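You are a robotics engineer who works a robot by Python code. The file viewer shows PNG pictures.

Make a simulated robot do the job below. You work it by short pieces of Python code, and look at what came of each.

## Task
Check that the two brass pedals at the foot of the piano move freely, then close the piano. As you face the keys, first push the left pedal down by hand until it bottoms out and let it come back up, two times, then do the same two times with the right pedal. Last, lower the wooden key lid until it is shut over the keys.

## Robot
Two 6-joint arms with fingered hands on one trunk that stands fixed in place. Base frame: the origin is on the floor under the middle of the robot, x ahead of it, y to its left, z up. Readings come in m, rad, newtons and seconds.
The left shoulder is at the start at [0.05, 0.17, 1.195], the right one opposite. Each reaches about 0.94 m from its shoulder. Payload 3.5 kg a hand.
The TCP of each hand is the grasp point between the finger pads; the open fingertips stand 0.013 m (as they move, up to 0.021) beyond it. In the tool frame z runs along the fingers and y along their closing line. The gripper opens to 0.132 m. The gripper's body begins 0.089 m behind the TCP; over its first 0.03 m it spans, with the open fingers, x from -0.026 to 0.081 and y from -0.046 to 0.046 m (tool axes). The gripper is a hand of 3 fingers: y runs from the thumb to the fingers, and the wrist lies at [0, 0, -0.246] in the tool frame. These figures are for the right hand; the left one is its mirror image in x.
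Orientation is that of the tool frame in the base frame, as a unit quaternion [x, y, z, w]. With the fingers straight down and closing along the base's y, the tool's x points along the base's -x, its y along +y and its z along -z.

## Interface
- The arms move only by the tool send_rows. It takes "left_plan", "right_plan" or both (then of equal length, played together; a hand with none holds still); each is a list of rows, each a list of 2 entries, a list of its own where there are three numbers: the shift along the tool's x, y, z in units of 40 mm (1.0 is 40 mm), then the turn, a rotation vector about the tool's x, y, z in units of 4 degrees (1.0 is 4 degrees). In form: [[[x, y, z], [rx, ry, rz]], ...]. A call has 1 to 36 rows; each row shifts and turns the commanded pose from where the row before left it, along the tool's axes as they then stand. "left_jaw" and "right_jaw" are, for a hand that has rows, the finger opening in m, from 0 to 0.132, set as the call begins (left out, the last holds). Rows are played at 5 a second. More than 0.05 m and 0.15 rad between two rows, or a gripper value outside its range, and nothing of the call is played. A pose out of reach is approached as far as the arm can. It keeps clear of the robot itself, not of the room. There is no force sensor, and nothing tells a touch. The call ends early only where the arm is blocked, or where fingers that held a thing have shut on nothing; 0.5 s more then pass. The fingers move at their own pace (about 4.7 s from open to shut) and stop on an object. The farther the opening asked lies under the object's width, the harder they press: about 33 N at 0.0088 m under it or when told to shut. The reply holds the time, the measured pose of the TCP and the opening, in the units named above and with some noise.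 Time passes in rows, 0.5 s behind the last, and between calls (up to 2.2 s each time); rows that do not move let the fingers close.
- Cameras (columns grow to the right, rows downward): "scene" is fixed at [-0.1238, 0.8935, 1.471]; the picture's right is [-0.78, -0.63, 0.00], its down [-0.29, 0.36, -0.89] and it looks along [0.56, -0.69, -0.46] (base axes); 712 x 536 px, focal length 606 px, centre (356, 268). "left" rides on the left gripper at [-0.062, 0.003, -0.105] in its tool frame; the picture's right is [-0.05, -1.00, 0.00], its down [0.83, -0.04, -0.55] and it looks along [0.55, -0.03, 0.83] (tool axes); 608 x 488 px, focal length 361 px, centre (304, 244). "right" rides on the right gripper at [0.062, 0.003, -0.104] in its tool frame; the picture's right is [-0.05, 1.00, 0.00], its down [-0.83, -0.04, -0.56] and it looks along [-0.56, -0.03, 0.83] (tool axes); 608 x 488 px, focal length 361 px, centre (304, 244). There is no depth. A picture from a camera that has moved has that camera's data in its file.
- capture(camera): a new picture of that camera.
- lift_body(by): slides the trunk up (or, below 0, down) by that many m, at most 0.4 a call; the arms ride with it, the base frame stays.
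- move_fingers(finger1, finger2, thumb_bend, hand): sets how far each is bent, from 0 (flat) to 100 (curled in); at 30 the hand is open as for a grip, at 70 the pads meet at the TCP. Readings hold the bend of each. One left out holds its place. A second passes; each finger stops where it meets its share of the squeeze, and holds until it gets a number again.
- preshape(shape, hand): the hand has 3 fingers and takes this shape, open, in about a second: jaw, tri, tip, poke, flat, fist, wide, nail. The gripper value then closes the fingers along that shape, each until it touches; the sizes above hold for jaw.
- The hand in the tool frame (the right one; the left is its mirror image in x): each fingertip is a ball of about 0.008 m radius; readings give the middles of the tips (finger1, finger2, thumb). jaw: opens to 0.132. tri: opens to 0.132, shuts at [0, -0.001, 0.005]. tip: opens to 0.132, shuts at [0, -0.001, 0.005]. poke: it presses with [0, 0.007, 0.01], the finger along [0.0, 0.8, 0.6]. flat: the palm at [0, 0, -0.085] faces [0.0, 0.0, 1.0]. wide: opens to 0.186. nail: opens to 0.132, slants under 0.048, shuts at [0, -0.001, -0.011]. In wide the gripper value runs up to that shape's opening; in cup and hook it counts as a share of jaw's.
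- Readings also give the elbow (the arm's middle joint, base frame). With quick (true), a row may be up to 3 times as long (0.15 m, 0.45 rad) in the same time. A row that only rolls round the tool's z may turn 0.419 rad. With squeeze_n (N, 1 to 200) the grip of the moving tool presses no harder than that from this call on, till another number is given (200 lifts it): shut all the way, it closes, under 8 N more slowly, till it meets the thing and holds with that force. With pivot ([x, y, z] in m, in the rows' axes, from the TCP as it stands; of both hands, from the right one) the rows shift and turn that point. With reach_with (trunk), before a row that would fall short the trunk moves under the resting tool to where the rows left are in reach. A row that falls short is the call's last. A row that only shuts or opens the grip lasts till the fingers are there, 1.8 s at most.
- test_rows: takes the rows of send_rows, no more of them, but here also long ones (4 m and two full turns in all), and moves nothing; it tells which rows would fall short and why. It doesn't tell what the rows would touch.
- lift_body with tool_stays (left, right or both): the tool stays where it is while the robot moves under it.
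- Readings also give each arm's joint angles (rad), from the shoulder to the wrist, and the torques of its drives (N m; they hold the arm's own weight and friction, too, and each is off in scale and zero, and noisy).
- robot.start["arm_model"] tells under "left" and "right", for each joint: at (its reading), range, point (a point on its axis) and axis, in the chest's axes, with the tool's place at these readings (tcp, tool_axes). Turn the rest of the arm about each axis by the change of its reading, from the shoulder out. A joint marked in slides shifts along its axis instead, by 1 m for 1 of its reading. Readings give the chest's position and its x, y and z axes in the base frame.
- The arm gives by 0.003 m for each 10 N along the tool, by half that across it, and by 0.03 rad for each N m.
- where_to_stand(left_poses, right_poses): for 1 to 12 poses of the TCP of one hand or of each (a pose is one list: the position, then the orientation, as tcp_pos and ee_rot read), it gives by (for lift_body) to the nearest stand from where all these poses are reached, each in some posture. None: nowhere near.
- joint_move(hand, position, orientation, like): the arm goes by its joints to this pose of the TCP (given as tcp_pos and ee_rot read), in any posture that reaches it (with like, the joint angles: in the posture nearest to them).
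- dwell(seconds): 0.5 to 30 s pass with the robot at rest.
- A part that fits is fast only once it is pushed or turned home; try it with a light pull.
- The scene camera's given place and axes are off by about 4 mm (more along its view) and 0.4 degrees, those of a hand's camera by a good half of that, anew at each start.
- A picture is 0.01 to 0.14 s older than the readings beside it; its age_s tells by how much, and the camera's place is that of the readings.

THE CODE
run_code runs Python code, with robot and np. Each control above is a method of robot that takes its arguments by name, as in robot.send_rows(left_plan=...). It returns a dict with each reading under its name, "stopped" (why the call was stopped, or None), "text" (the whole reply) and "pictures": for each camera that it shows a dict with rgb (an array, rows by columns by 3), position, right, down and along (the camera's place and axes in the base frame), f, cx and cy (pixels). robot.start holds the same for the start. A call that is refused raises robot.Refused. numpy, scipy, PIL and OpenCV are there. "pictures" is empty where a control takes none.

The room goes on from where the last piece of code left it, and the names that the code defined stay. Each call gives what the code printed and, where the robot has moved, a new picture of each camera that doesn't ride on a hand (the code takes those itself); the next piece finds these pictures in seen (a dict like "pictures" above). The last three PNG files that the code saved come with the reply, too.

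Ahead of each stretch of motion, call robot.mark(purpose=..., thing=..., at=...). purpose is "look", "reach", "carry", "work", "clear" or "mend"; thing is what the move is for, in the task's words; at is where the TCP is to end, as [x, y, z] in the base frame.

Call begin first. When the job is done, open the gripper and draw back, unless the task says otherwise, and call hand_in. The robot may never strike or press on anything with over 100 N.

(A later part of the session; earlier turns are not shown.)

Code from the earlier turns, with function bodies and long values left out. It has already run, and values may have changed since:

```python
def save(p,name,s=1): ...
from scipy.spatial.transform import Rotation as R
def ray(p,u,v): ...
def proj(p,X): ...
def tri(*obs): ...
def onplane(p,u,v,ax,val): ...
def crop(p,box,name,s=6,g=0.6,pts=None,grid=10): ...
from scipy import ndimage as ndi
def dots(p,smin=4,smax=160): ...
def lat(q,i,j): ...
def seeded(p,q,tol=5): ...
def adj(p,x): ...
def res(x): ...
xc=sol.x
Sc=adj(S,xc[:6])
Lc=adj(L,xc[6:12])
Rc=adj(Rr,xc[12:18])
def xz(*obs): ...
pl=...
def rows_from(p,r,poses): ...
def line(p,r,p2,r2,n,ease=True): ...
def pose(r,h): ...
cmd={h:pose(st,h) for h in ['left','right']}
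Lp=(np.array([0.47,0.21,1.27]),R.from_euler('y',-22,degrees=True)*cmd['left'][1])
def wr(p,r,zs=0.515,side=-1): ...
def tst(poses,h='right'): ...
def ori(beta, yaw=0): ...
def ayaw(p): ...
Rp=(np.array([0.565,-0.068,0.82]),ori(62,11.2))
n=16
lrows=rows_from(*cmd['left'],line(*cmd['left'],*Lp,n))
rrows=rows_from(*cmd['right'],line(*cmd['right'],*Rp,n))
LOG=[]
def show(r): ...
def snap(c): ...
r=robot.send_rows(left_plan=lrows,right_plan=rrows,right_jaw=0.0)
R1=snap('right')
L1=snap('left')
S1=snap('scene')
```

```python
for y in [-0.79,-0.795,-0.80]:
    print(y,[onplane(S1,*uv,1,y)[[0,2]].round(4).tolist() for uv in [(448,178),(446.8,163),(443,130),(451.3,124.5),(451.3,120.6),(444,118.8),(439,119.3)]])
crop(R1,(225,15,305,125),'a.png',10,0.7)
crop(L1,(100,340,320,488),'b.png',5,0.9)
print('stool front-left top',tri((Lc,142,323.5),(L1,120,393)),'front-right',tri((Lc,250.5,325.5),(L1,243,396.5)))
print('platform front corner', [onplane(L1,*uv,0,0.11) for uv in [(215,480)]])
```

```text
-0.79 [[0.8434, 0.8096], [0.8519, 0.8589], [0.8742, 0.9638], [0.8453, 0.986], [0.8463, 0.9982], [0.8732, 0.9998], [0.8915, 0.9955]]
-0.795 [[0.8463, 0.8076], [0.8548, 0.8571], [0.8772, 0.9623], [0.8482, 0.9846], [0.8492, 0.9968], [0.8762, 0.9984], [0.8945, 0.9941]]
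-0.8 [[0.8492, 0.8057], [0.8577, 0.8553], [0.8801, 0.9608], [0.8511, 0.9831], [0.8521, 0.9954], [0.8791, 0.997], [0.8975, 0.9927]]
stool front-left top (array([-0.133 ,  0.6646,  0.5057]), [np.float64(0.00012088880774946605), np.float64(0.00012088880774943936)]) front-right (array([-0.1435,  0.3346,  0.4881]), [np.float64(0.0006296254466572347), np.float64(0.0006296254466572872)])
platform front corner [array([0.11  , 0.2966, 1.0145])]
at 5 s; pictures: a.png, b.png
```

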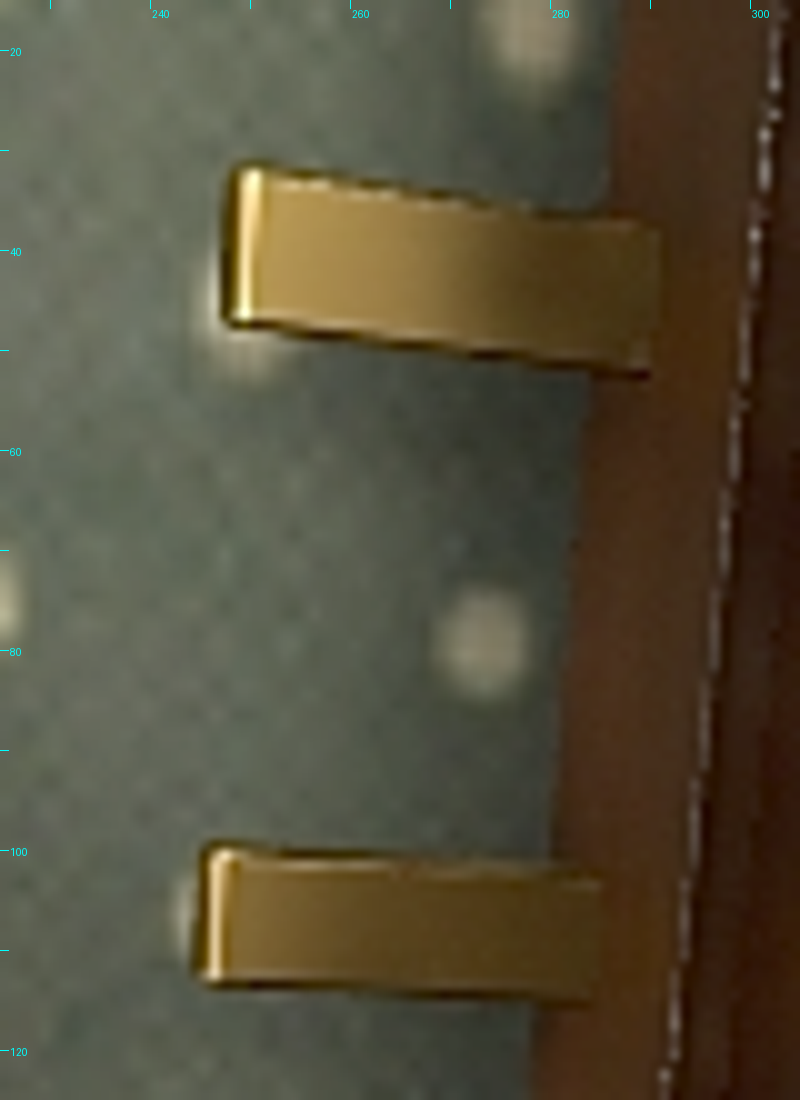

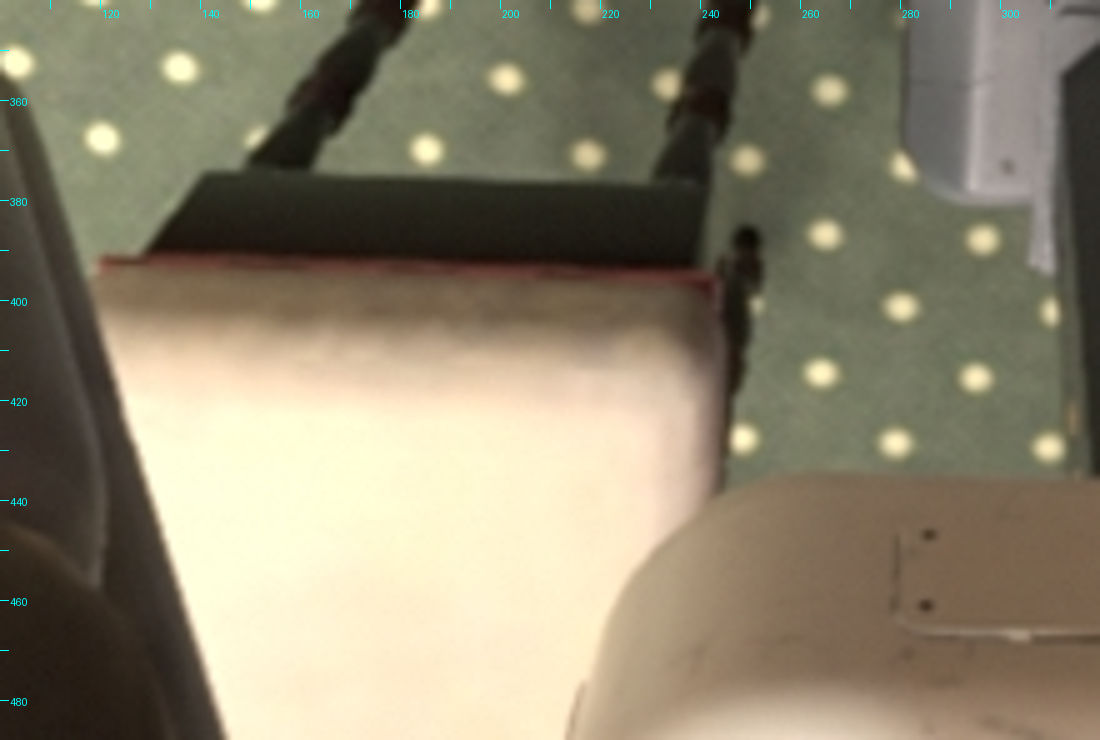

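```python
for k,uv in {'Lfl':(250.3,32.5),'Lfr':(249.3,46.5),'Lbl':(291,37),'Lbr':(289.8,52),'Rfl':(247.2,100.5),'Rfr':(246.2,112.5)}.items():
    print(k,tri((Sc,*pl[k]),(R1,*uv)))
r=robot.lift_body(by=-0.4);show(r)
R2=snap('right');S2=snap('scene')
if r['stopped'] is None:
    r=robot.lift_body(by=float(r['trunk travel left (down, up)'][0]));show(r)
R3=snap('right');S3=snap('scene');L3=snap('left')
save(R2,'a.png',1.5);save(R3,'b.png',1.5);save(L3,'c.png',1.2)
```

```text
Lfl (array([ 0.824 , -0.0034,  0.0581]), [np.float64(0.001721795026745163), np.float64(0.0017217950267452984)])
Lfr (array([ 0.823 , -0.0306,  0.0565]), [np.float64(0.0010929390210284845), np.float64(0.0010929390210286949)])
Lbl (array([ 0.9175, -0.0006,  0.0688]), [np.float64(0.0017396452247455815), np.float64(0.0017396452247455017)])
Lbr (array([ 0.9203, -0.031 ,  0.0635]), [np.float64(0.001481080923207739), np.float64(0.0014810809232075341)])
Rfl (array([ 0.8228, -0.1432,  0.0581]), [np.float64(0.0008011271108580942), np.float64(0.0008011271108583018)])
Rfr (array([ 0.8214, -0.1706,  0.0575]), [np.float64(0.00039835983657629726), np.float64(0.00039835983657657677)])
t 10.2 stopped None
   right_tcp_pos [0.5615, -0.0691, 0.4227]
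   right_ee_rot [0.616, 0.749, 0.187, 0.154]
   right_width 0.0002
   right_bend [72.0, 72.0, 71.0]
   right_fingertips [[0.0125, 0.0023, 0.0053], [-0.012, 0.0025, 0.0047], [0.0005, -0.0061, 0.0028]]
   right_joint angles [-0.195, 1.21, 0.0, 0.014, -0.002, -0.719, 0.0]
   right_joint torques [0.14, 13.12, -0.1, -9.98, 0.03, 0.56, 0.04]
   left_tcp_pos [0.4688, 0.2114, 0.872]
   trunk travel left (down, up) [-0.28, 0.43]
   chest position [0.002, 0.0002, 0.7928]
t 14.0 stopped None
   right_tcp_pos [0.5626, -0.0693, 0.1427]
   right_ee_rot [0.616, 0.749, 0.187, 0.154]
   right_width 0.0002
   right_bend [72.0, 72.0, 71.0]
   right_fingertips [[0.0125, 0.0023, 0.0053], [-0.012, 0.0025, 0.0047], [0.0005, -0.0061, 0.0028]]
   right_joint angles [-0.195, 1.203, 0.0, 0.016, -0.002, -0.712, 0.0]
   right_joint torques [0.1, 13.07, -0.23, -10.05, 0.01, 0.57, 0.06]
   left_tcp_pos [0.4691, 0.2103, 0.5919]
   trunk travel left (down, up) [0.0, 0.71]
   chest position [0.0005, 0.0009, 0.517]
at 14 s; pictures: scene, a.png, b.png, c.png
```

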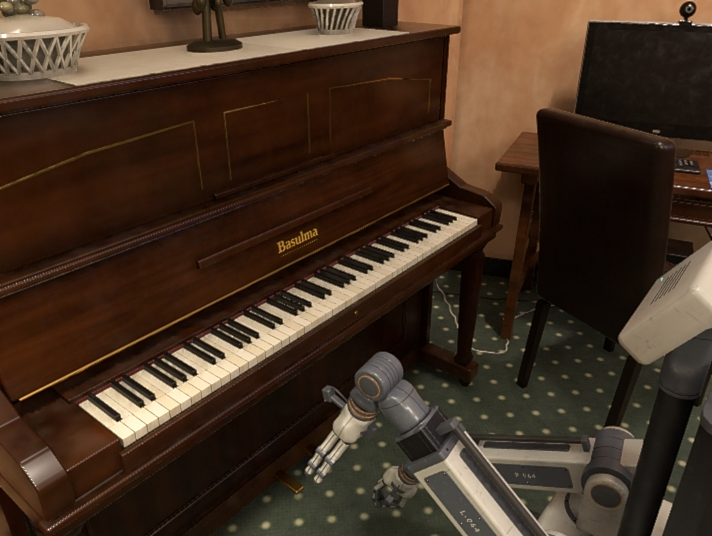

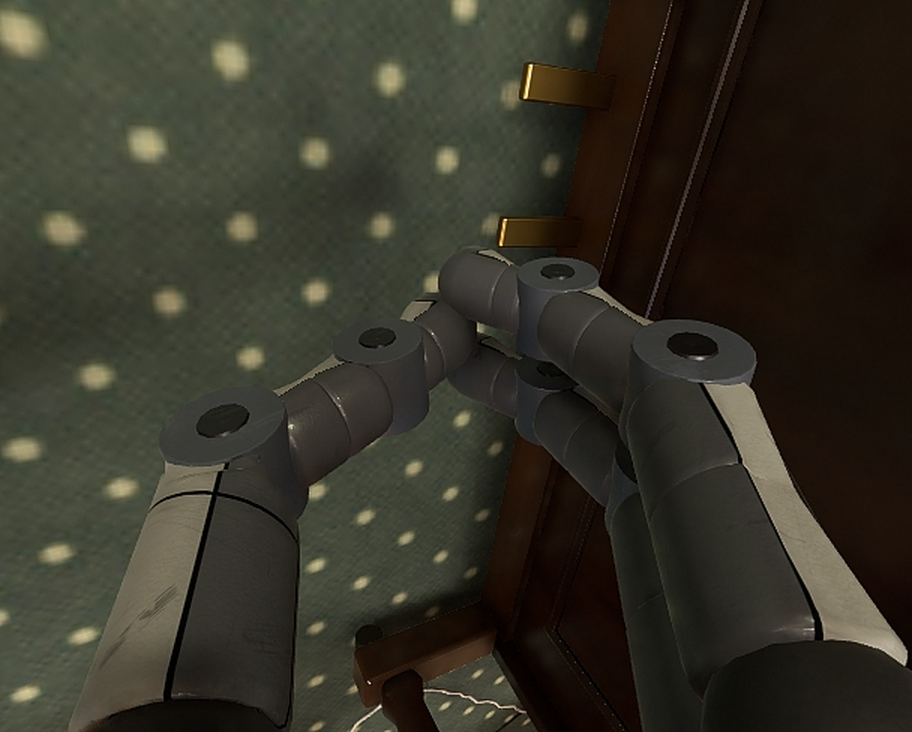

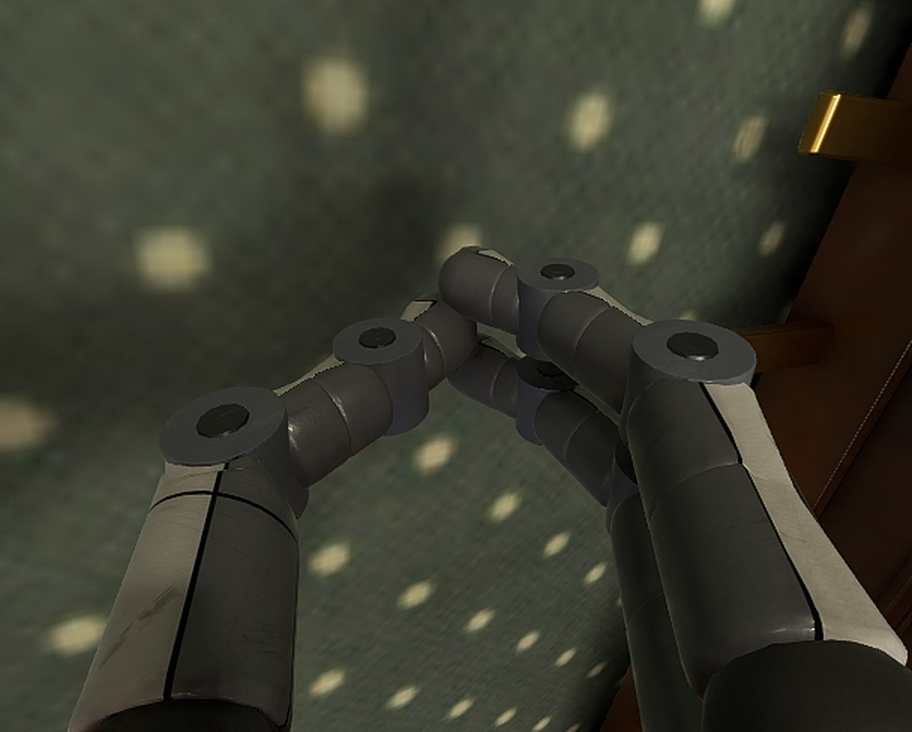

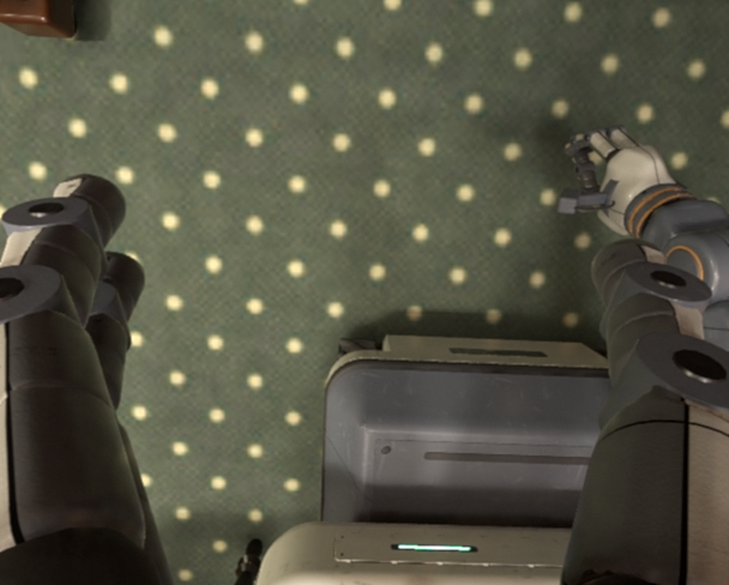

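```python
def tocam_tool(p,r):
    t,q=pose(r,'right');o=dict(p);o['position']=q.inv().apply(p['position']-t)
    for k in ['right','down','along']: o[k]=q.inv().apply(p[k])
    return o
rr=robot.capture(camera='right');CT=tocam_tool(adj(rr['pictures']['right'],xc[12:18]),rr)
CT0=tocam_tool(rr['pictures']['right'],rr)
print(CT['position'],CT0['position'])
for C in (CT,CT0):
  print('tips',proj(C,np.array(rr['right_fingertips']))*1.5)
  for nm,uv,x in [('th mid',(223,420),0.0125),('th dist',(377,337),0.011),('f mid',(692,345),0.0235),('f dist',(557,271),0.0225)]:
    print(nm,onplane(C,uv[0]/1.5,uv[1]/1.5,0,x))
  for nm,uv,x in [('open th mid',(123,605),0.0125),('th dist',(155,470),0.011),('f mid',(1187,495),0.0235),('f dist',(1122,366),0.0225)]:
    print(nm,onplane(C,uv[0]/2,uv[1]/2,0,x))
crop(R2,(330,25,430,180),'a.png',8,0.6)
crop(R3,(510,45,608,125),'b.png',10,0.6)
crop(L3,(450,90,580,210),'c.png',8,0.7)
```

```text
Traceback (most recent call last):
  File "code16", line 6, in <module>
    rr=robot.capture(camera='right');CT=tocam_tool(adj(rr['pictures']['right'],xc[12:18]),rr)
                                        ~~~~~~~~~~^^^^^^^^^^^^^^^^^^^^^^^^^^^^^^^^^^^^^^^^^^^
  File "code16", line 3, in tocam_tool
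    t,q=pose(r,'right');o=dict(p);o['position']=q.inv().apply(p['position']-t)
        ~~~~^^^^^^^^^^^
  File "code8", line 18, in pose
    def pose(r,h): return np.array(r[h+'_tcp_pos']),R.from_quat(r[h+'_ee_rot'])
                                   ~^^^^^^^^^^^^^^
KeyError: 'right_tcp_pos'
at 14 s; pictures: none, as the robot has not moved
```

```python
rr=LOG[-1];CT=tocam_tool(R3,rr)
CT0=tocam_tool(robot.capture(camera='right')['pictures']['right'],rr)
print(CT['position'],CT0['position'])
for C in (CT,CT0):
  print('tips',proj(C,np.array(rr['right_fingertips']))*1.5)
  for nm,uv,x in [('th mid',(223,420),0.0125),('th dist',(377,337),0.011),('f mid',(692,345),0.0235),('f dist',(557,271),0.0225)]:
    print(nm,onplane(C,uv[0]/1.5,uv[1]/1.5,0,x))
  for nm,uv,x in [('open th mid',(123,605),0.0125),('th dist',(155,470),0.011),('f mid',(1187,495),0.0235),('f dist',(1122,366),0.0225)]:
    print(nm,onplane(C,uv[0]/2,uv[1]/2,0,x))
crop(R2,(330,25,430,180),'a.png',8,0.6)
crop(R3,(510,45,608,125),'b.png',10,0.6)
crop(L3,(450,90,580,210),'c.png',8,0.7)
```

```text
[ 0.0636 -0.0005 -0.1065] [ 0.0631  0.0017 -0.1033]
tips [[482.0668 277.0102]
 [485.2305 368.9075]
 [447.5771 330.547 ]]
th mid [ 0.0125 -0.039  -0.0425]
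th dist [ 0.011  -0.0188 -0.0168]
f mid [ 0.0235  0.0293 -0.0437]
f dist [ 0.0225  0.0154 -0.0154]
open th mid [ 0.0125 -0.0557 -0.0492]
th dist [ 0.011  -0.0692 -0.0186]
f mid [ 0.0235  0.0506 -0.0515]
f dist [ 0.0225  0.0621 -0.0219]
tips [[470.2116 283.5031]
 [474.5477 376.8657]
 [435.3919 338.1125]]
th mid [ 0.0125 -0.0363 -0.0393]
th dist [ 0.011  -0.0161 -0.0136]
f mid [ 0.0235  0.0317 -0.0408]
f dist [ 0.0225  0.0179 -0.0125]
open th mid [ 0.0125 -0.0528 -0.0459]
th dist [ 0.011  -0.0662 -0.0153]
f mid [ 0.0235  0.0528 -0.0487]
f dist [ 0.0225  0.0645 -0.0191]
at 14 s; pictures: a.png, b.png, c.png
```

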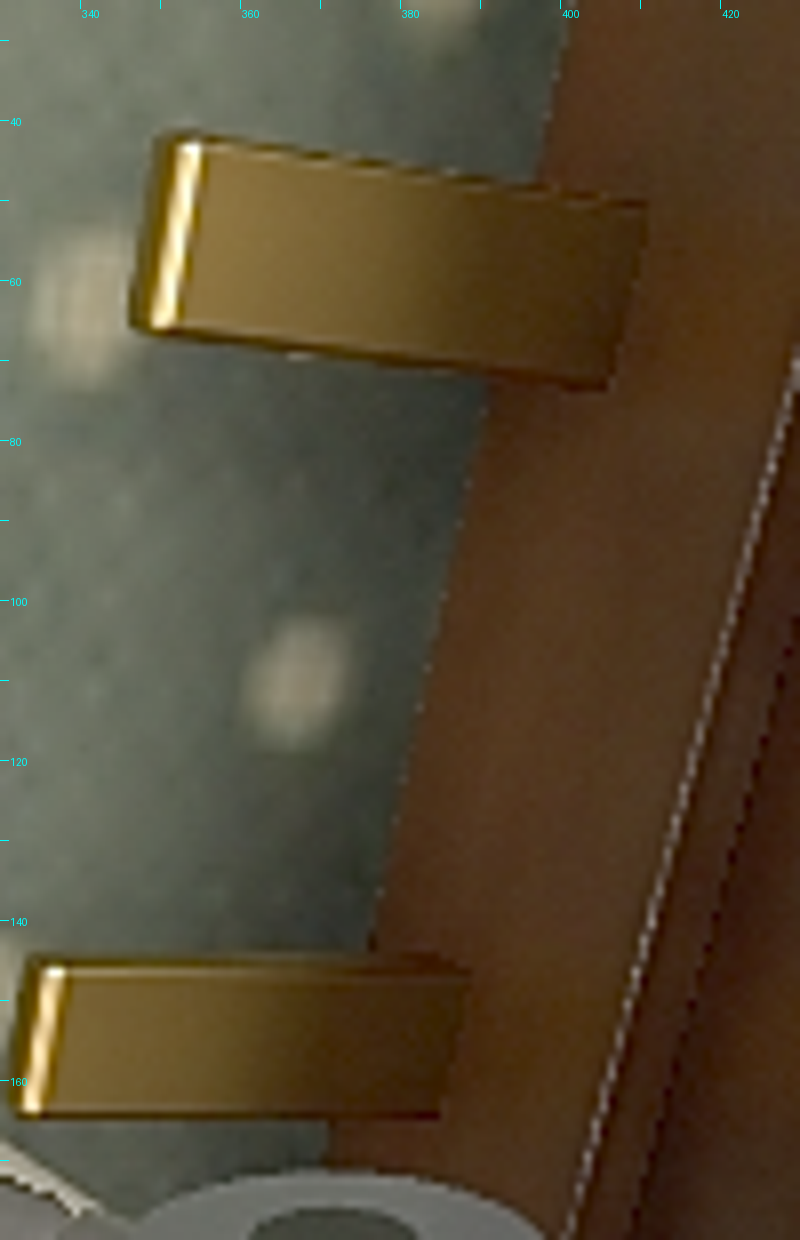

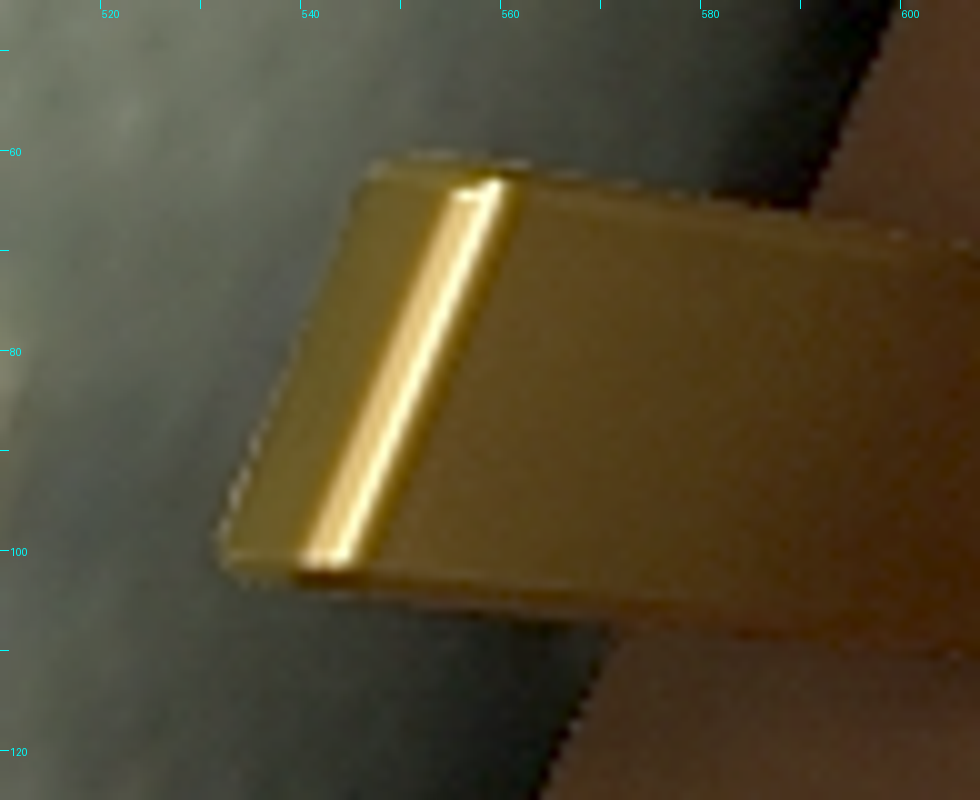

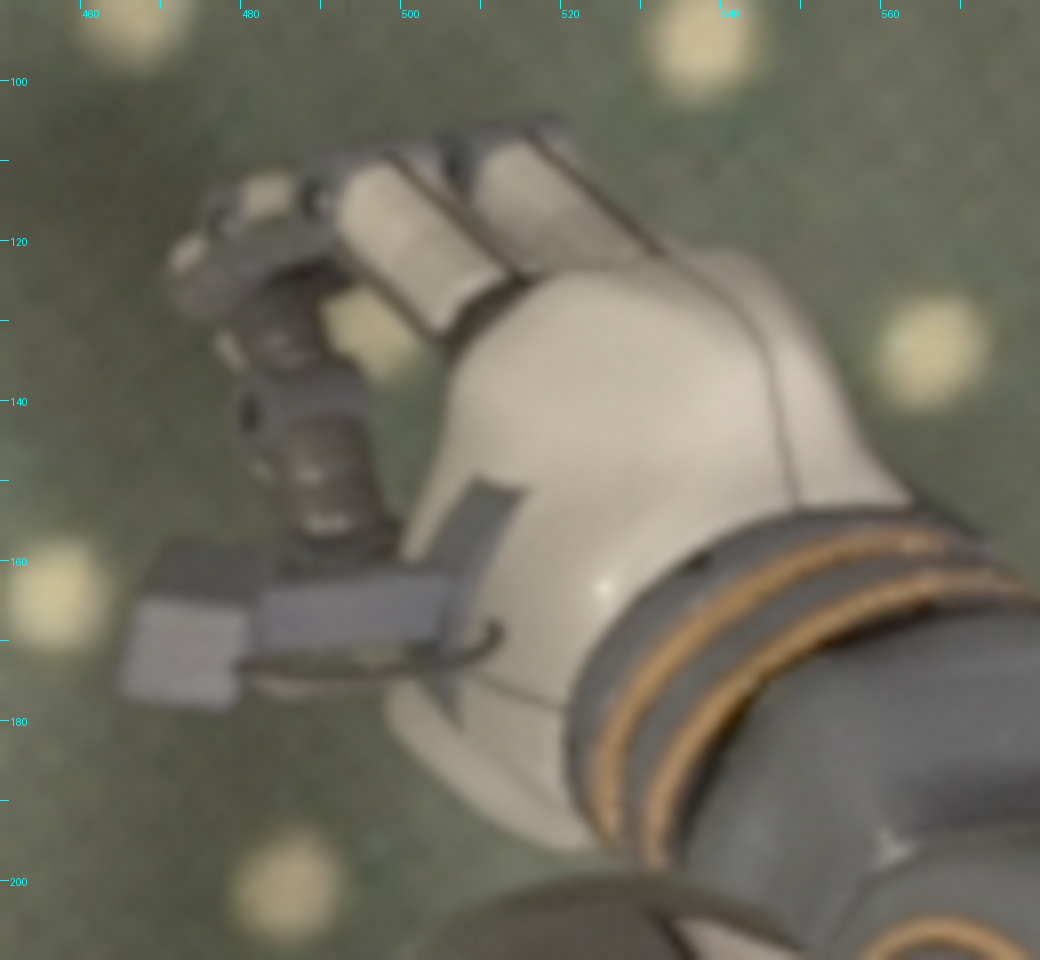

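```python
print(tri((R1,250.3,32.3),(R2,353.8,43),(R3,557.8,63.3)))
print(tri((R1,249.3,46.7),(R2,350.3,65.5),(R3,543,101.5)))
print(tri((R1,247.2,100.3),(R2,336.8,146.3),(Sc,*pl['Rfl'])))
print(tri((R1,246.2,112.7),(R2,333.8,163.8),(Sc,*pl['Rfr'])))
print('roots',tri((R1,291,37.3),(R2,411,50.8),(Sc,*pl['Lbl'])),tri((R1,285.2,103),(R2,389,146),(R3,555,217),(Sc,*pl['Rbl'])))
for p in (R1,R2,R3):
    d=seeded(p,xc[18:22],8)
    if len(d): print(len(d),np.mean([onplane(p,u,v,2,0)-lat(xc[18:22],i,j) for i,j,u,v in d],0))
```

```text
(array([ 0.8252, -0.0034,  0.0504]), [np.float64(0.00022563256069568625), np.float64(0.0002087462579816427), np.float64(5.9851107024814826e-05)])
(array([ 0.824 , -0.0313,  0.0519]), [np.float64(0.0004019690231858156), np.float64(0.0006262759181621096), np.float64(0.00024452061011768594)])
(array([ 0.8225, -0.143 ,  0.0571]), [np.float64(0.0001892121887843291), np.float64(0.0014464759375005527), np.float64(0.0015137020483764686)])
(array([ 0.8217, -0.1709,  0.0564]), [np.float64(0.0005148770548261276), np.float64(0.0007881317436814257), np.float64(0.0007398548640886037)])
roots (array([ 0.9188, -0.0018,  0.0654]), [np.float64(0.0012228210259961558), np.float64(0.0014812098578510752), np.float64(0.0026476629587525247)]) (array([ 0.9227, -0.1437,  0.0597]), [np.float64(0.0017755487277313897), np.float64(0.0018056861292634603), np.float64(0.0020258446474479387), np.float64(0.004012488342619279)])
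39 [-0.002 -0.002 -0.   ]
27 [-0.002   0.0002  0.    ]
16 [-0.0046  0.0023 -0.    ]
at 14 s; pictures: none, as the robot has not moved
```

```python
cmd['right']=(np.array([0.5621,-0.0692,0.1425]),Rp[1])
def go(poses,h='right',test=True,**kw):
    rows=rows_from(*cmd[h],poses)
    if test:
        t=robot.test_rows(**{h+'_plan':rows})['text']
        if not t.startswith('every row'): print(t); raise RuntimeError('not in reach')
    r=robot.send_rows(**{h+'_plan':rows},**kw)
    cmd[h]=(np.array(poses[-1][0]),poses[-1][1])
    show(r);print('   cmd',cmd[h][0],'err',np.array(r[h+'_tcp_pos'])-cmd[h][0],'rot err',np.degrees((cmd[h][1].inv()*pose(r,h)[1]).as_rotvec()))
    return r
PL=np.array([0.84,-0.0173,0.086]);OL=ori(42,ayaw(PL))
r=go(line(*cmd['right'],PL,OL,10))
R4=snap('right');save(R4,'a.png',2)
S4=snap('scene');crop(S4,(240,410,370,520),'b.png',8,0.6)
```

```text
t 16.3 stopped None
   right_tcp_pos [0.8411, -0.0181, 0.0862]
   right_ee_rot [0.581, 0.705, 0.313, 0.26]
   right_width 0.0002
   right_bend [72.0, 72.0, 71.0]
   right_fingertips [[0.0125, 0.0023, 0.0053], [-0.012, 0.0025, 0.0047], [0.0005, -0.0061, 0.0028]]
   right_joint angles [-0.192, 1.166, 0.0, 0.257, -0.016, -0.326, 0.014]
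   right_joint torques [-0.1, 21.26, -0.11, -11.48, -0.09, 0.82, 0.09]
   left_tcp_pos [0.4697, 0.2105, 0.5917]
   trunk travel left (down, up) [0.0, 0.71]
   chest position [0.0007, 0.0009, 0.5169]
   cmd [ 0.84   -0.0173  0.086 ] err [ 0.0011 -0.0008  0.0002] rot err [-0.0165 -0.1098 -0.1242]
at 16 s; pictures: scene, a.png, b.png
```

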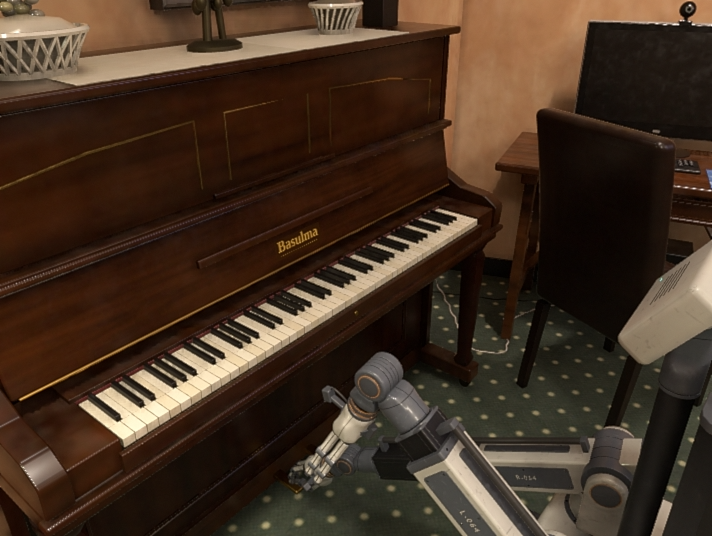

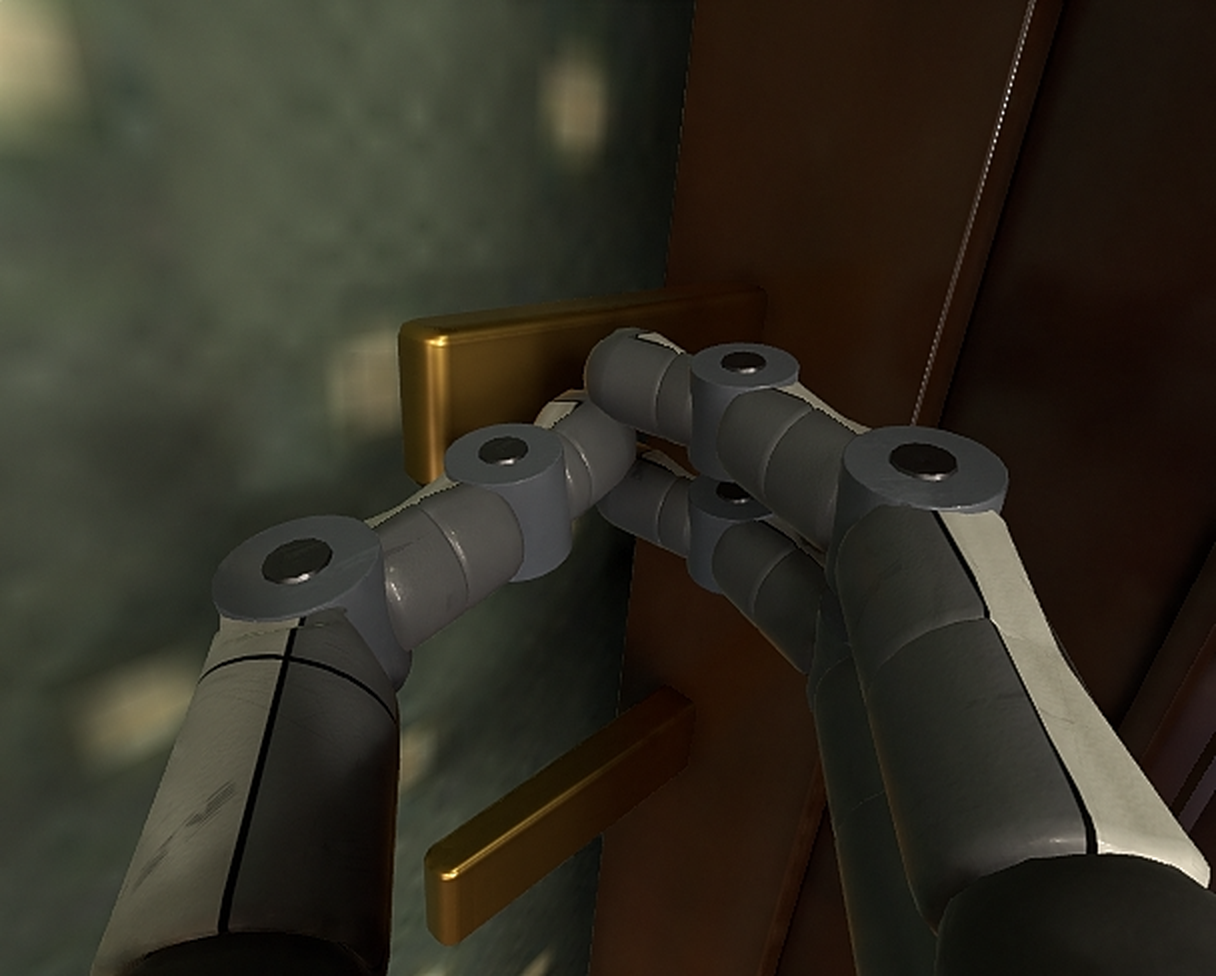

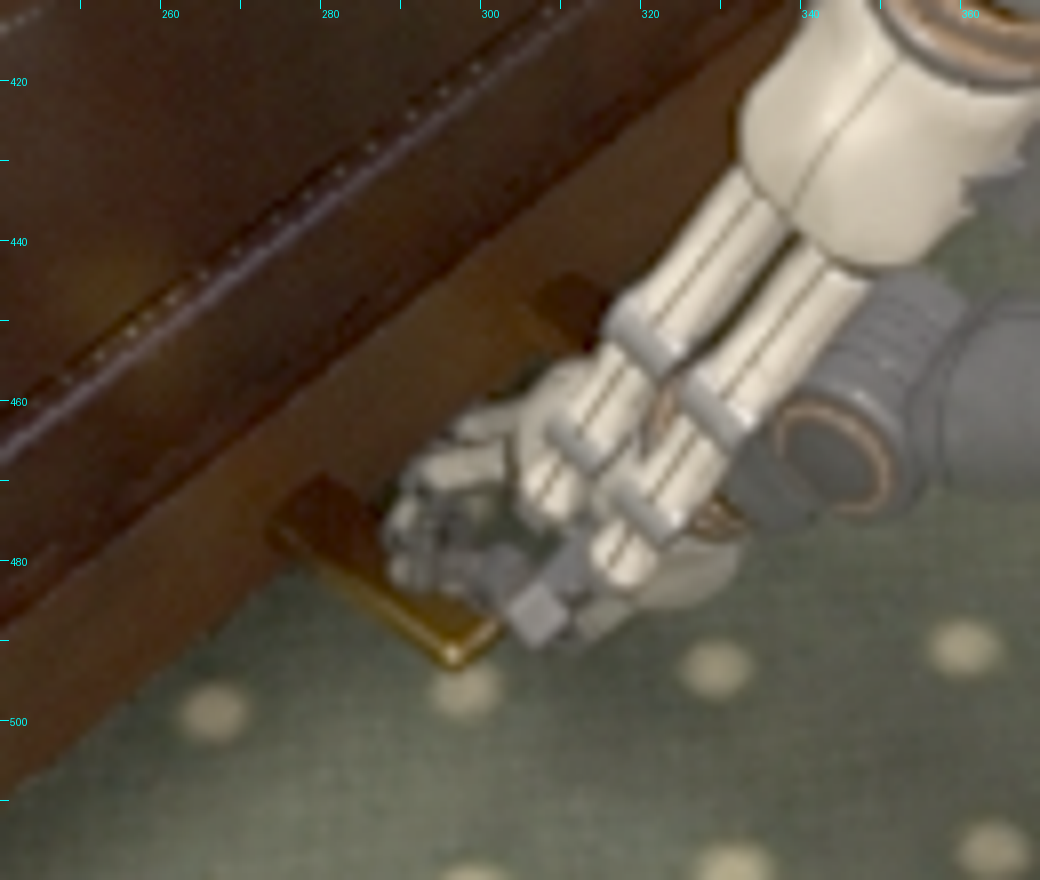

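```python
cL,e=tri((R2,353.8,43),(R3,557.8,63.3),(R4,219,171));print(cL,e)
cR,e=tri((R1,247.2,100.3),(R2,336.8,146.3),(R4,224.5,438));print(cR,e)
def tipsw(r,h='right'):
    t,q=pose(r,h);return t+q.apply(r[h+'_fingertips'])
print(tipsw(r))
assert abs(tipsw(r)[2][1]-(cL[1]-0.014))<0.005
robot.mark(purpose='work',thing='left pedal',at=[0.84,-0.0173,0.045])
r=go(line(*cmd['right'],[0.84,-0.0173,0.054],OL,4))
R5=snap('right');save(R5,'a.png',2)
```

```text
[ 0.825  -0.0039  0.0515] [np.float64(0.0008175778707359301), np.float64(0.0011140161659940417), np.float64(0.0018434933177498439)]
[ 0.8224 -0.1432  0.0558] [np.float64(0.0004613665654385023), np.float64(0.0006538281397488638), np.float64(0.0002518076792932291)]
[[ 0.8441 -0.0048  0.0843]
 [ 0.8485 -0.0289  0.0849]
 [ 0.839  -0.018   0.0798]]
t 17.6 stopped None
   right_tcp_pos [0.8416, -0.016, 0.0654]
   right_ee_rot [0.578, 0.702, 0.319, 0.267]
   right_width 0.0002
   right_bend [73.0, 73.0, 76.0]
   right_fingertips [[0.0121, 0.0016, 0.0037], [-0.0116, 0.0019, 0.004], [0.0001, 0.0015, -0.0017]]
   right_joint angles [-0.192, 1.131, 0.0, 0.265, -0.021, -0.274, 0.016]
   right_joint torques [2.31, 0.22, -0.16, -0.27, -0.14, -2.35, 0.18]
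   left_tcp_pos [0.4691, 0.2098, 0.5913]
   trunk travel left (down, up) [0.0, 0.71]
   chest position [-0.002, 0.0006, 0.5173]
   cmd [ 0.84   -0.0173  0.054 ] err [0.0016 0.0013 0.0114] rot err [-1.1643 -0.2564 -0.2402]
at 18 s; pictures: scene, a.png
```

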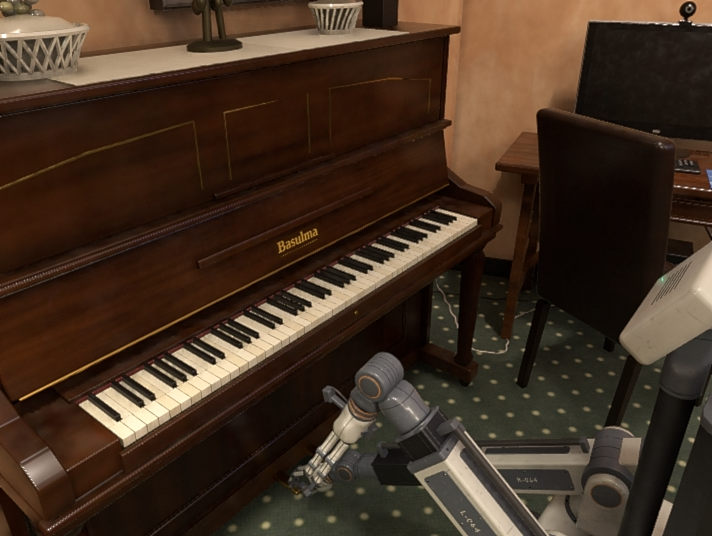

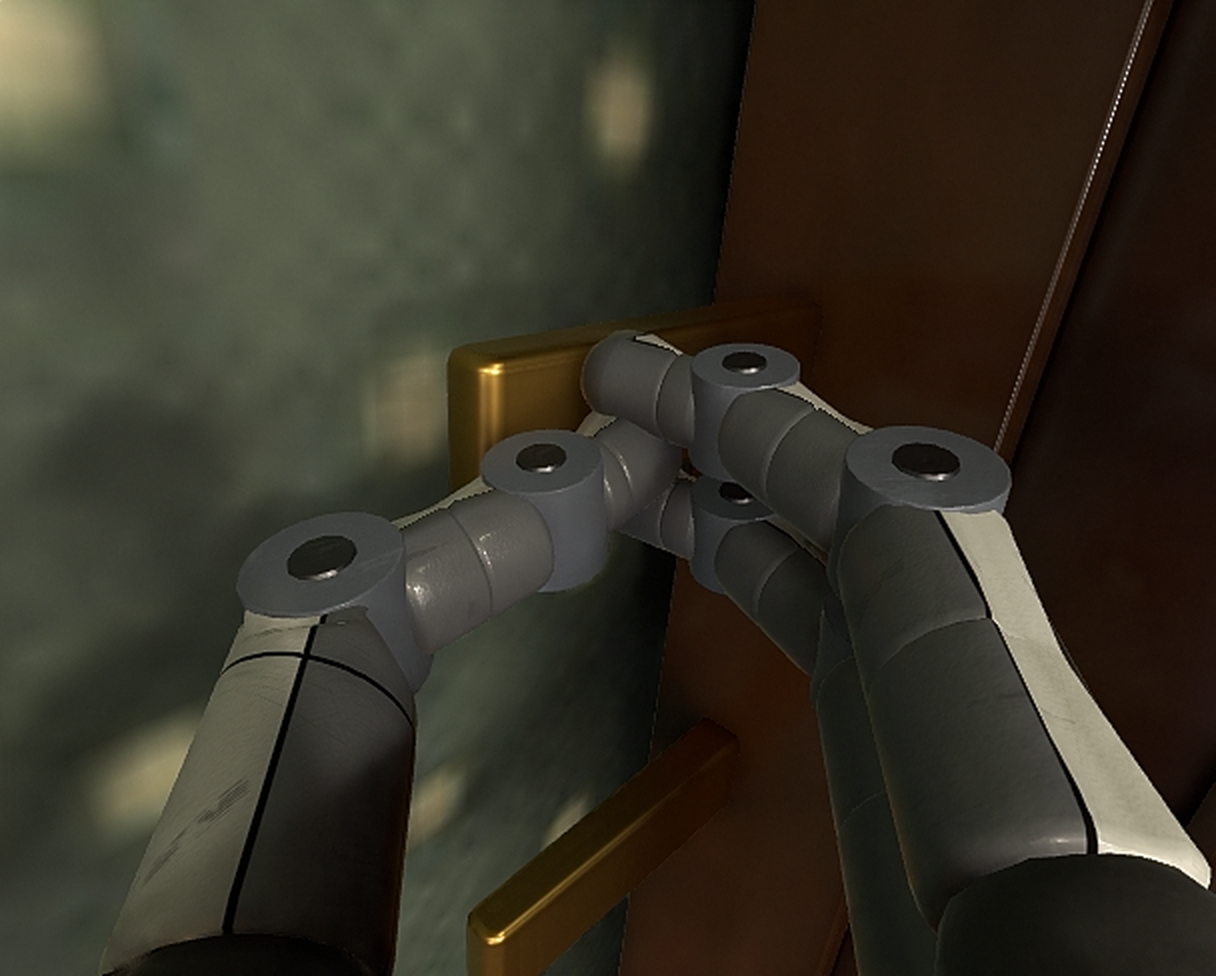

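```python
for p,a,b in [(R4,(219,171),(224.5,438)),(R5,(246,185),(248,470))]:
    print(onplane(p,*a,1,-0.0035),onplane(p,*b,1,-0.1432), onplane(p,*a,0,0.823))
print(tipsw(r))
S5=snap('scene');crop(S5,(240,410,370,520),'b.png',8,0.6)
crop(R5,(200,120,440,320),'a.png',5,0.55)
```

```text
[ 0.8221 -0.0035  0.0578] [ 0.8224 -0.1432  0.0561] [ 0.823  -0.0039  0.0565]
[ 0.8208 -0.0035  0.0538] [ 0.8224 -0.1432  0.0551] [ 0.823  -0.0045  0.0513]
[[ 0.8431 -0.0034  0.0641]
 [ 0.848  -0.0266  0.0643]
 [ 0.8413 -0.0159  0.0676]]
at 18 s; pictures: b.png, a.png
```

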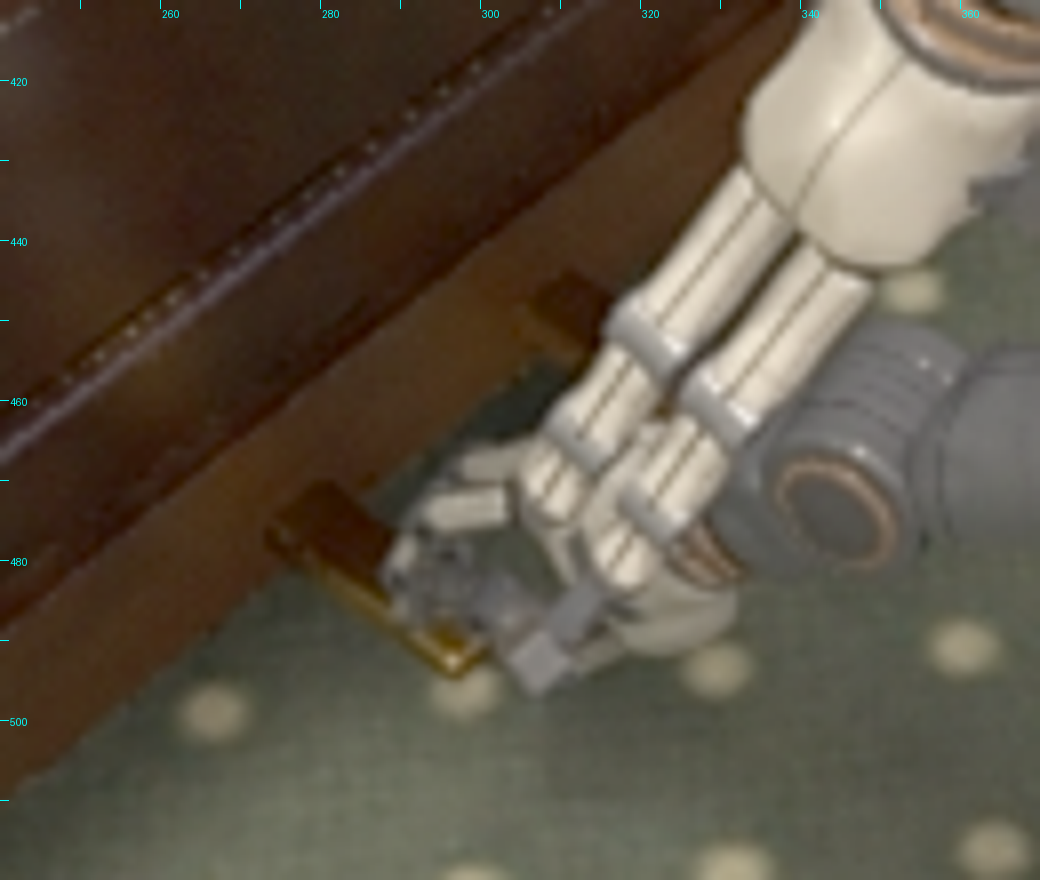

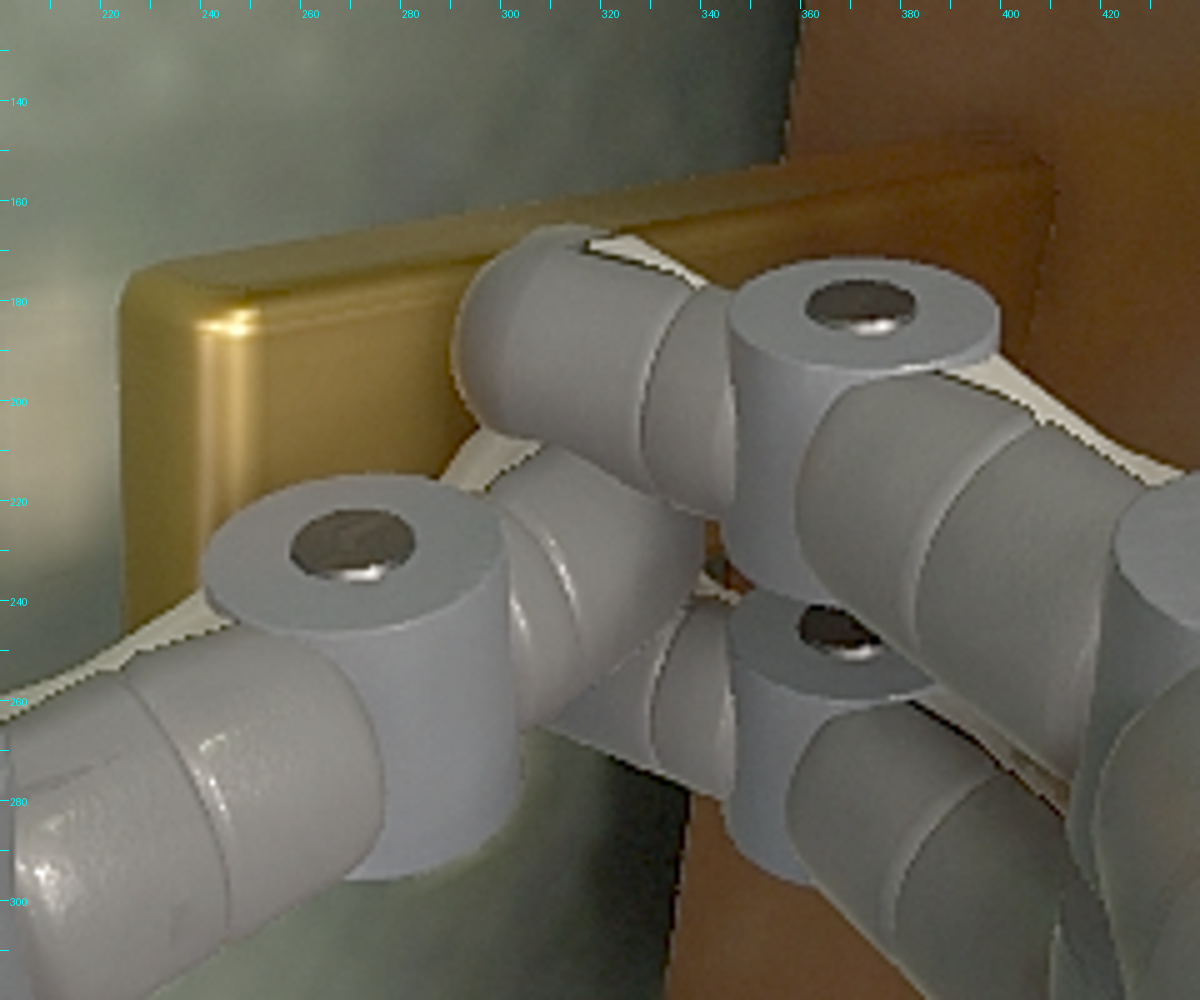

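```python
def corner(p,guess,win=22):
    # brightest spot (rounded corner highlight) near the guess
    u,v=guess;g=ndi.gaussian_filter(p['rgb'].astype(float).sum(2),1.5)
    x0,y0=int(max(u-win,0)),int(max(v-win,0));w=g[y0:int(v+win),x0:int(u+win)]
    j,i=np.unravel_index(w.argmax(),w.shape);return x0+i+.5,y0+j+.5
def ped(r,y,name=None):
    p=snap('right');z=min(tipsw(r)[:2,2].mean()-0.011,0.057)
    uv=corner(p,proj(p,[0.821,y,z]))
    print('   corner',uv,onplane(p,*uv,1,y),'tips',tipsw(r).round(4).tolist())
    if name: crop(p,(130,80,480,330),name,3,0.55,pts=[uv])
    return p
r=go(line(*cmd['right'],[0.838,-0.019,0.039],OL,2))
R6=ped(r,-0.0035,'a.png')
S6=snap('scene');crop(S6,(240,410,370,520),'b.png',8,0.6)
```

```text
t 18.4 stopped None
   right_tcp_pos [0.8384, -0.0171, 0.0542]
   right_ee_rot [0.576, 0.702, 0.32, 0.27]
   right_width 0.0002
   right_bend [71.0, 71.0, 73.0]
   right_fingertips [[0.0122, 0.0057, 0.0065], [-0.0117, 0.0047, 0.0053], [-0.0005, 0.0011, -0.0002]]
   right_joint angles [-0.194, 1.112, 0.0, 0.267, -0.026, -0.25, 0.021]
   right_joint torques [1.64, -6.13, -0.13, 9.33, -0.05, -3.26, 0.17]
   left_tcp_pos [0.4687, 0.2097, 0.5917]
   trunk travel left (down, up) [0.0, 0.71]
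   chest position [-0.0024, 0.0005, 0.5173]
   cmd [ 0.838 -0.019  0.039] err [0.0004 0.0019 0.0152] rot err [-1.5043 -0.3601 -0.4799]
   corner (np.float64(257.5), np.float64(181.5)) [ 0.823  -0.0035  0.0417] tips [[0.8446, -0.0035, 0.0542], [0.8476, -0.0272, 0.0545], [0.839, -0.0175, 0.0552]]
at 18 s; pictures: scene, a.png, b.png
```

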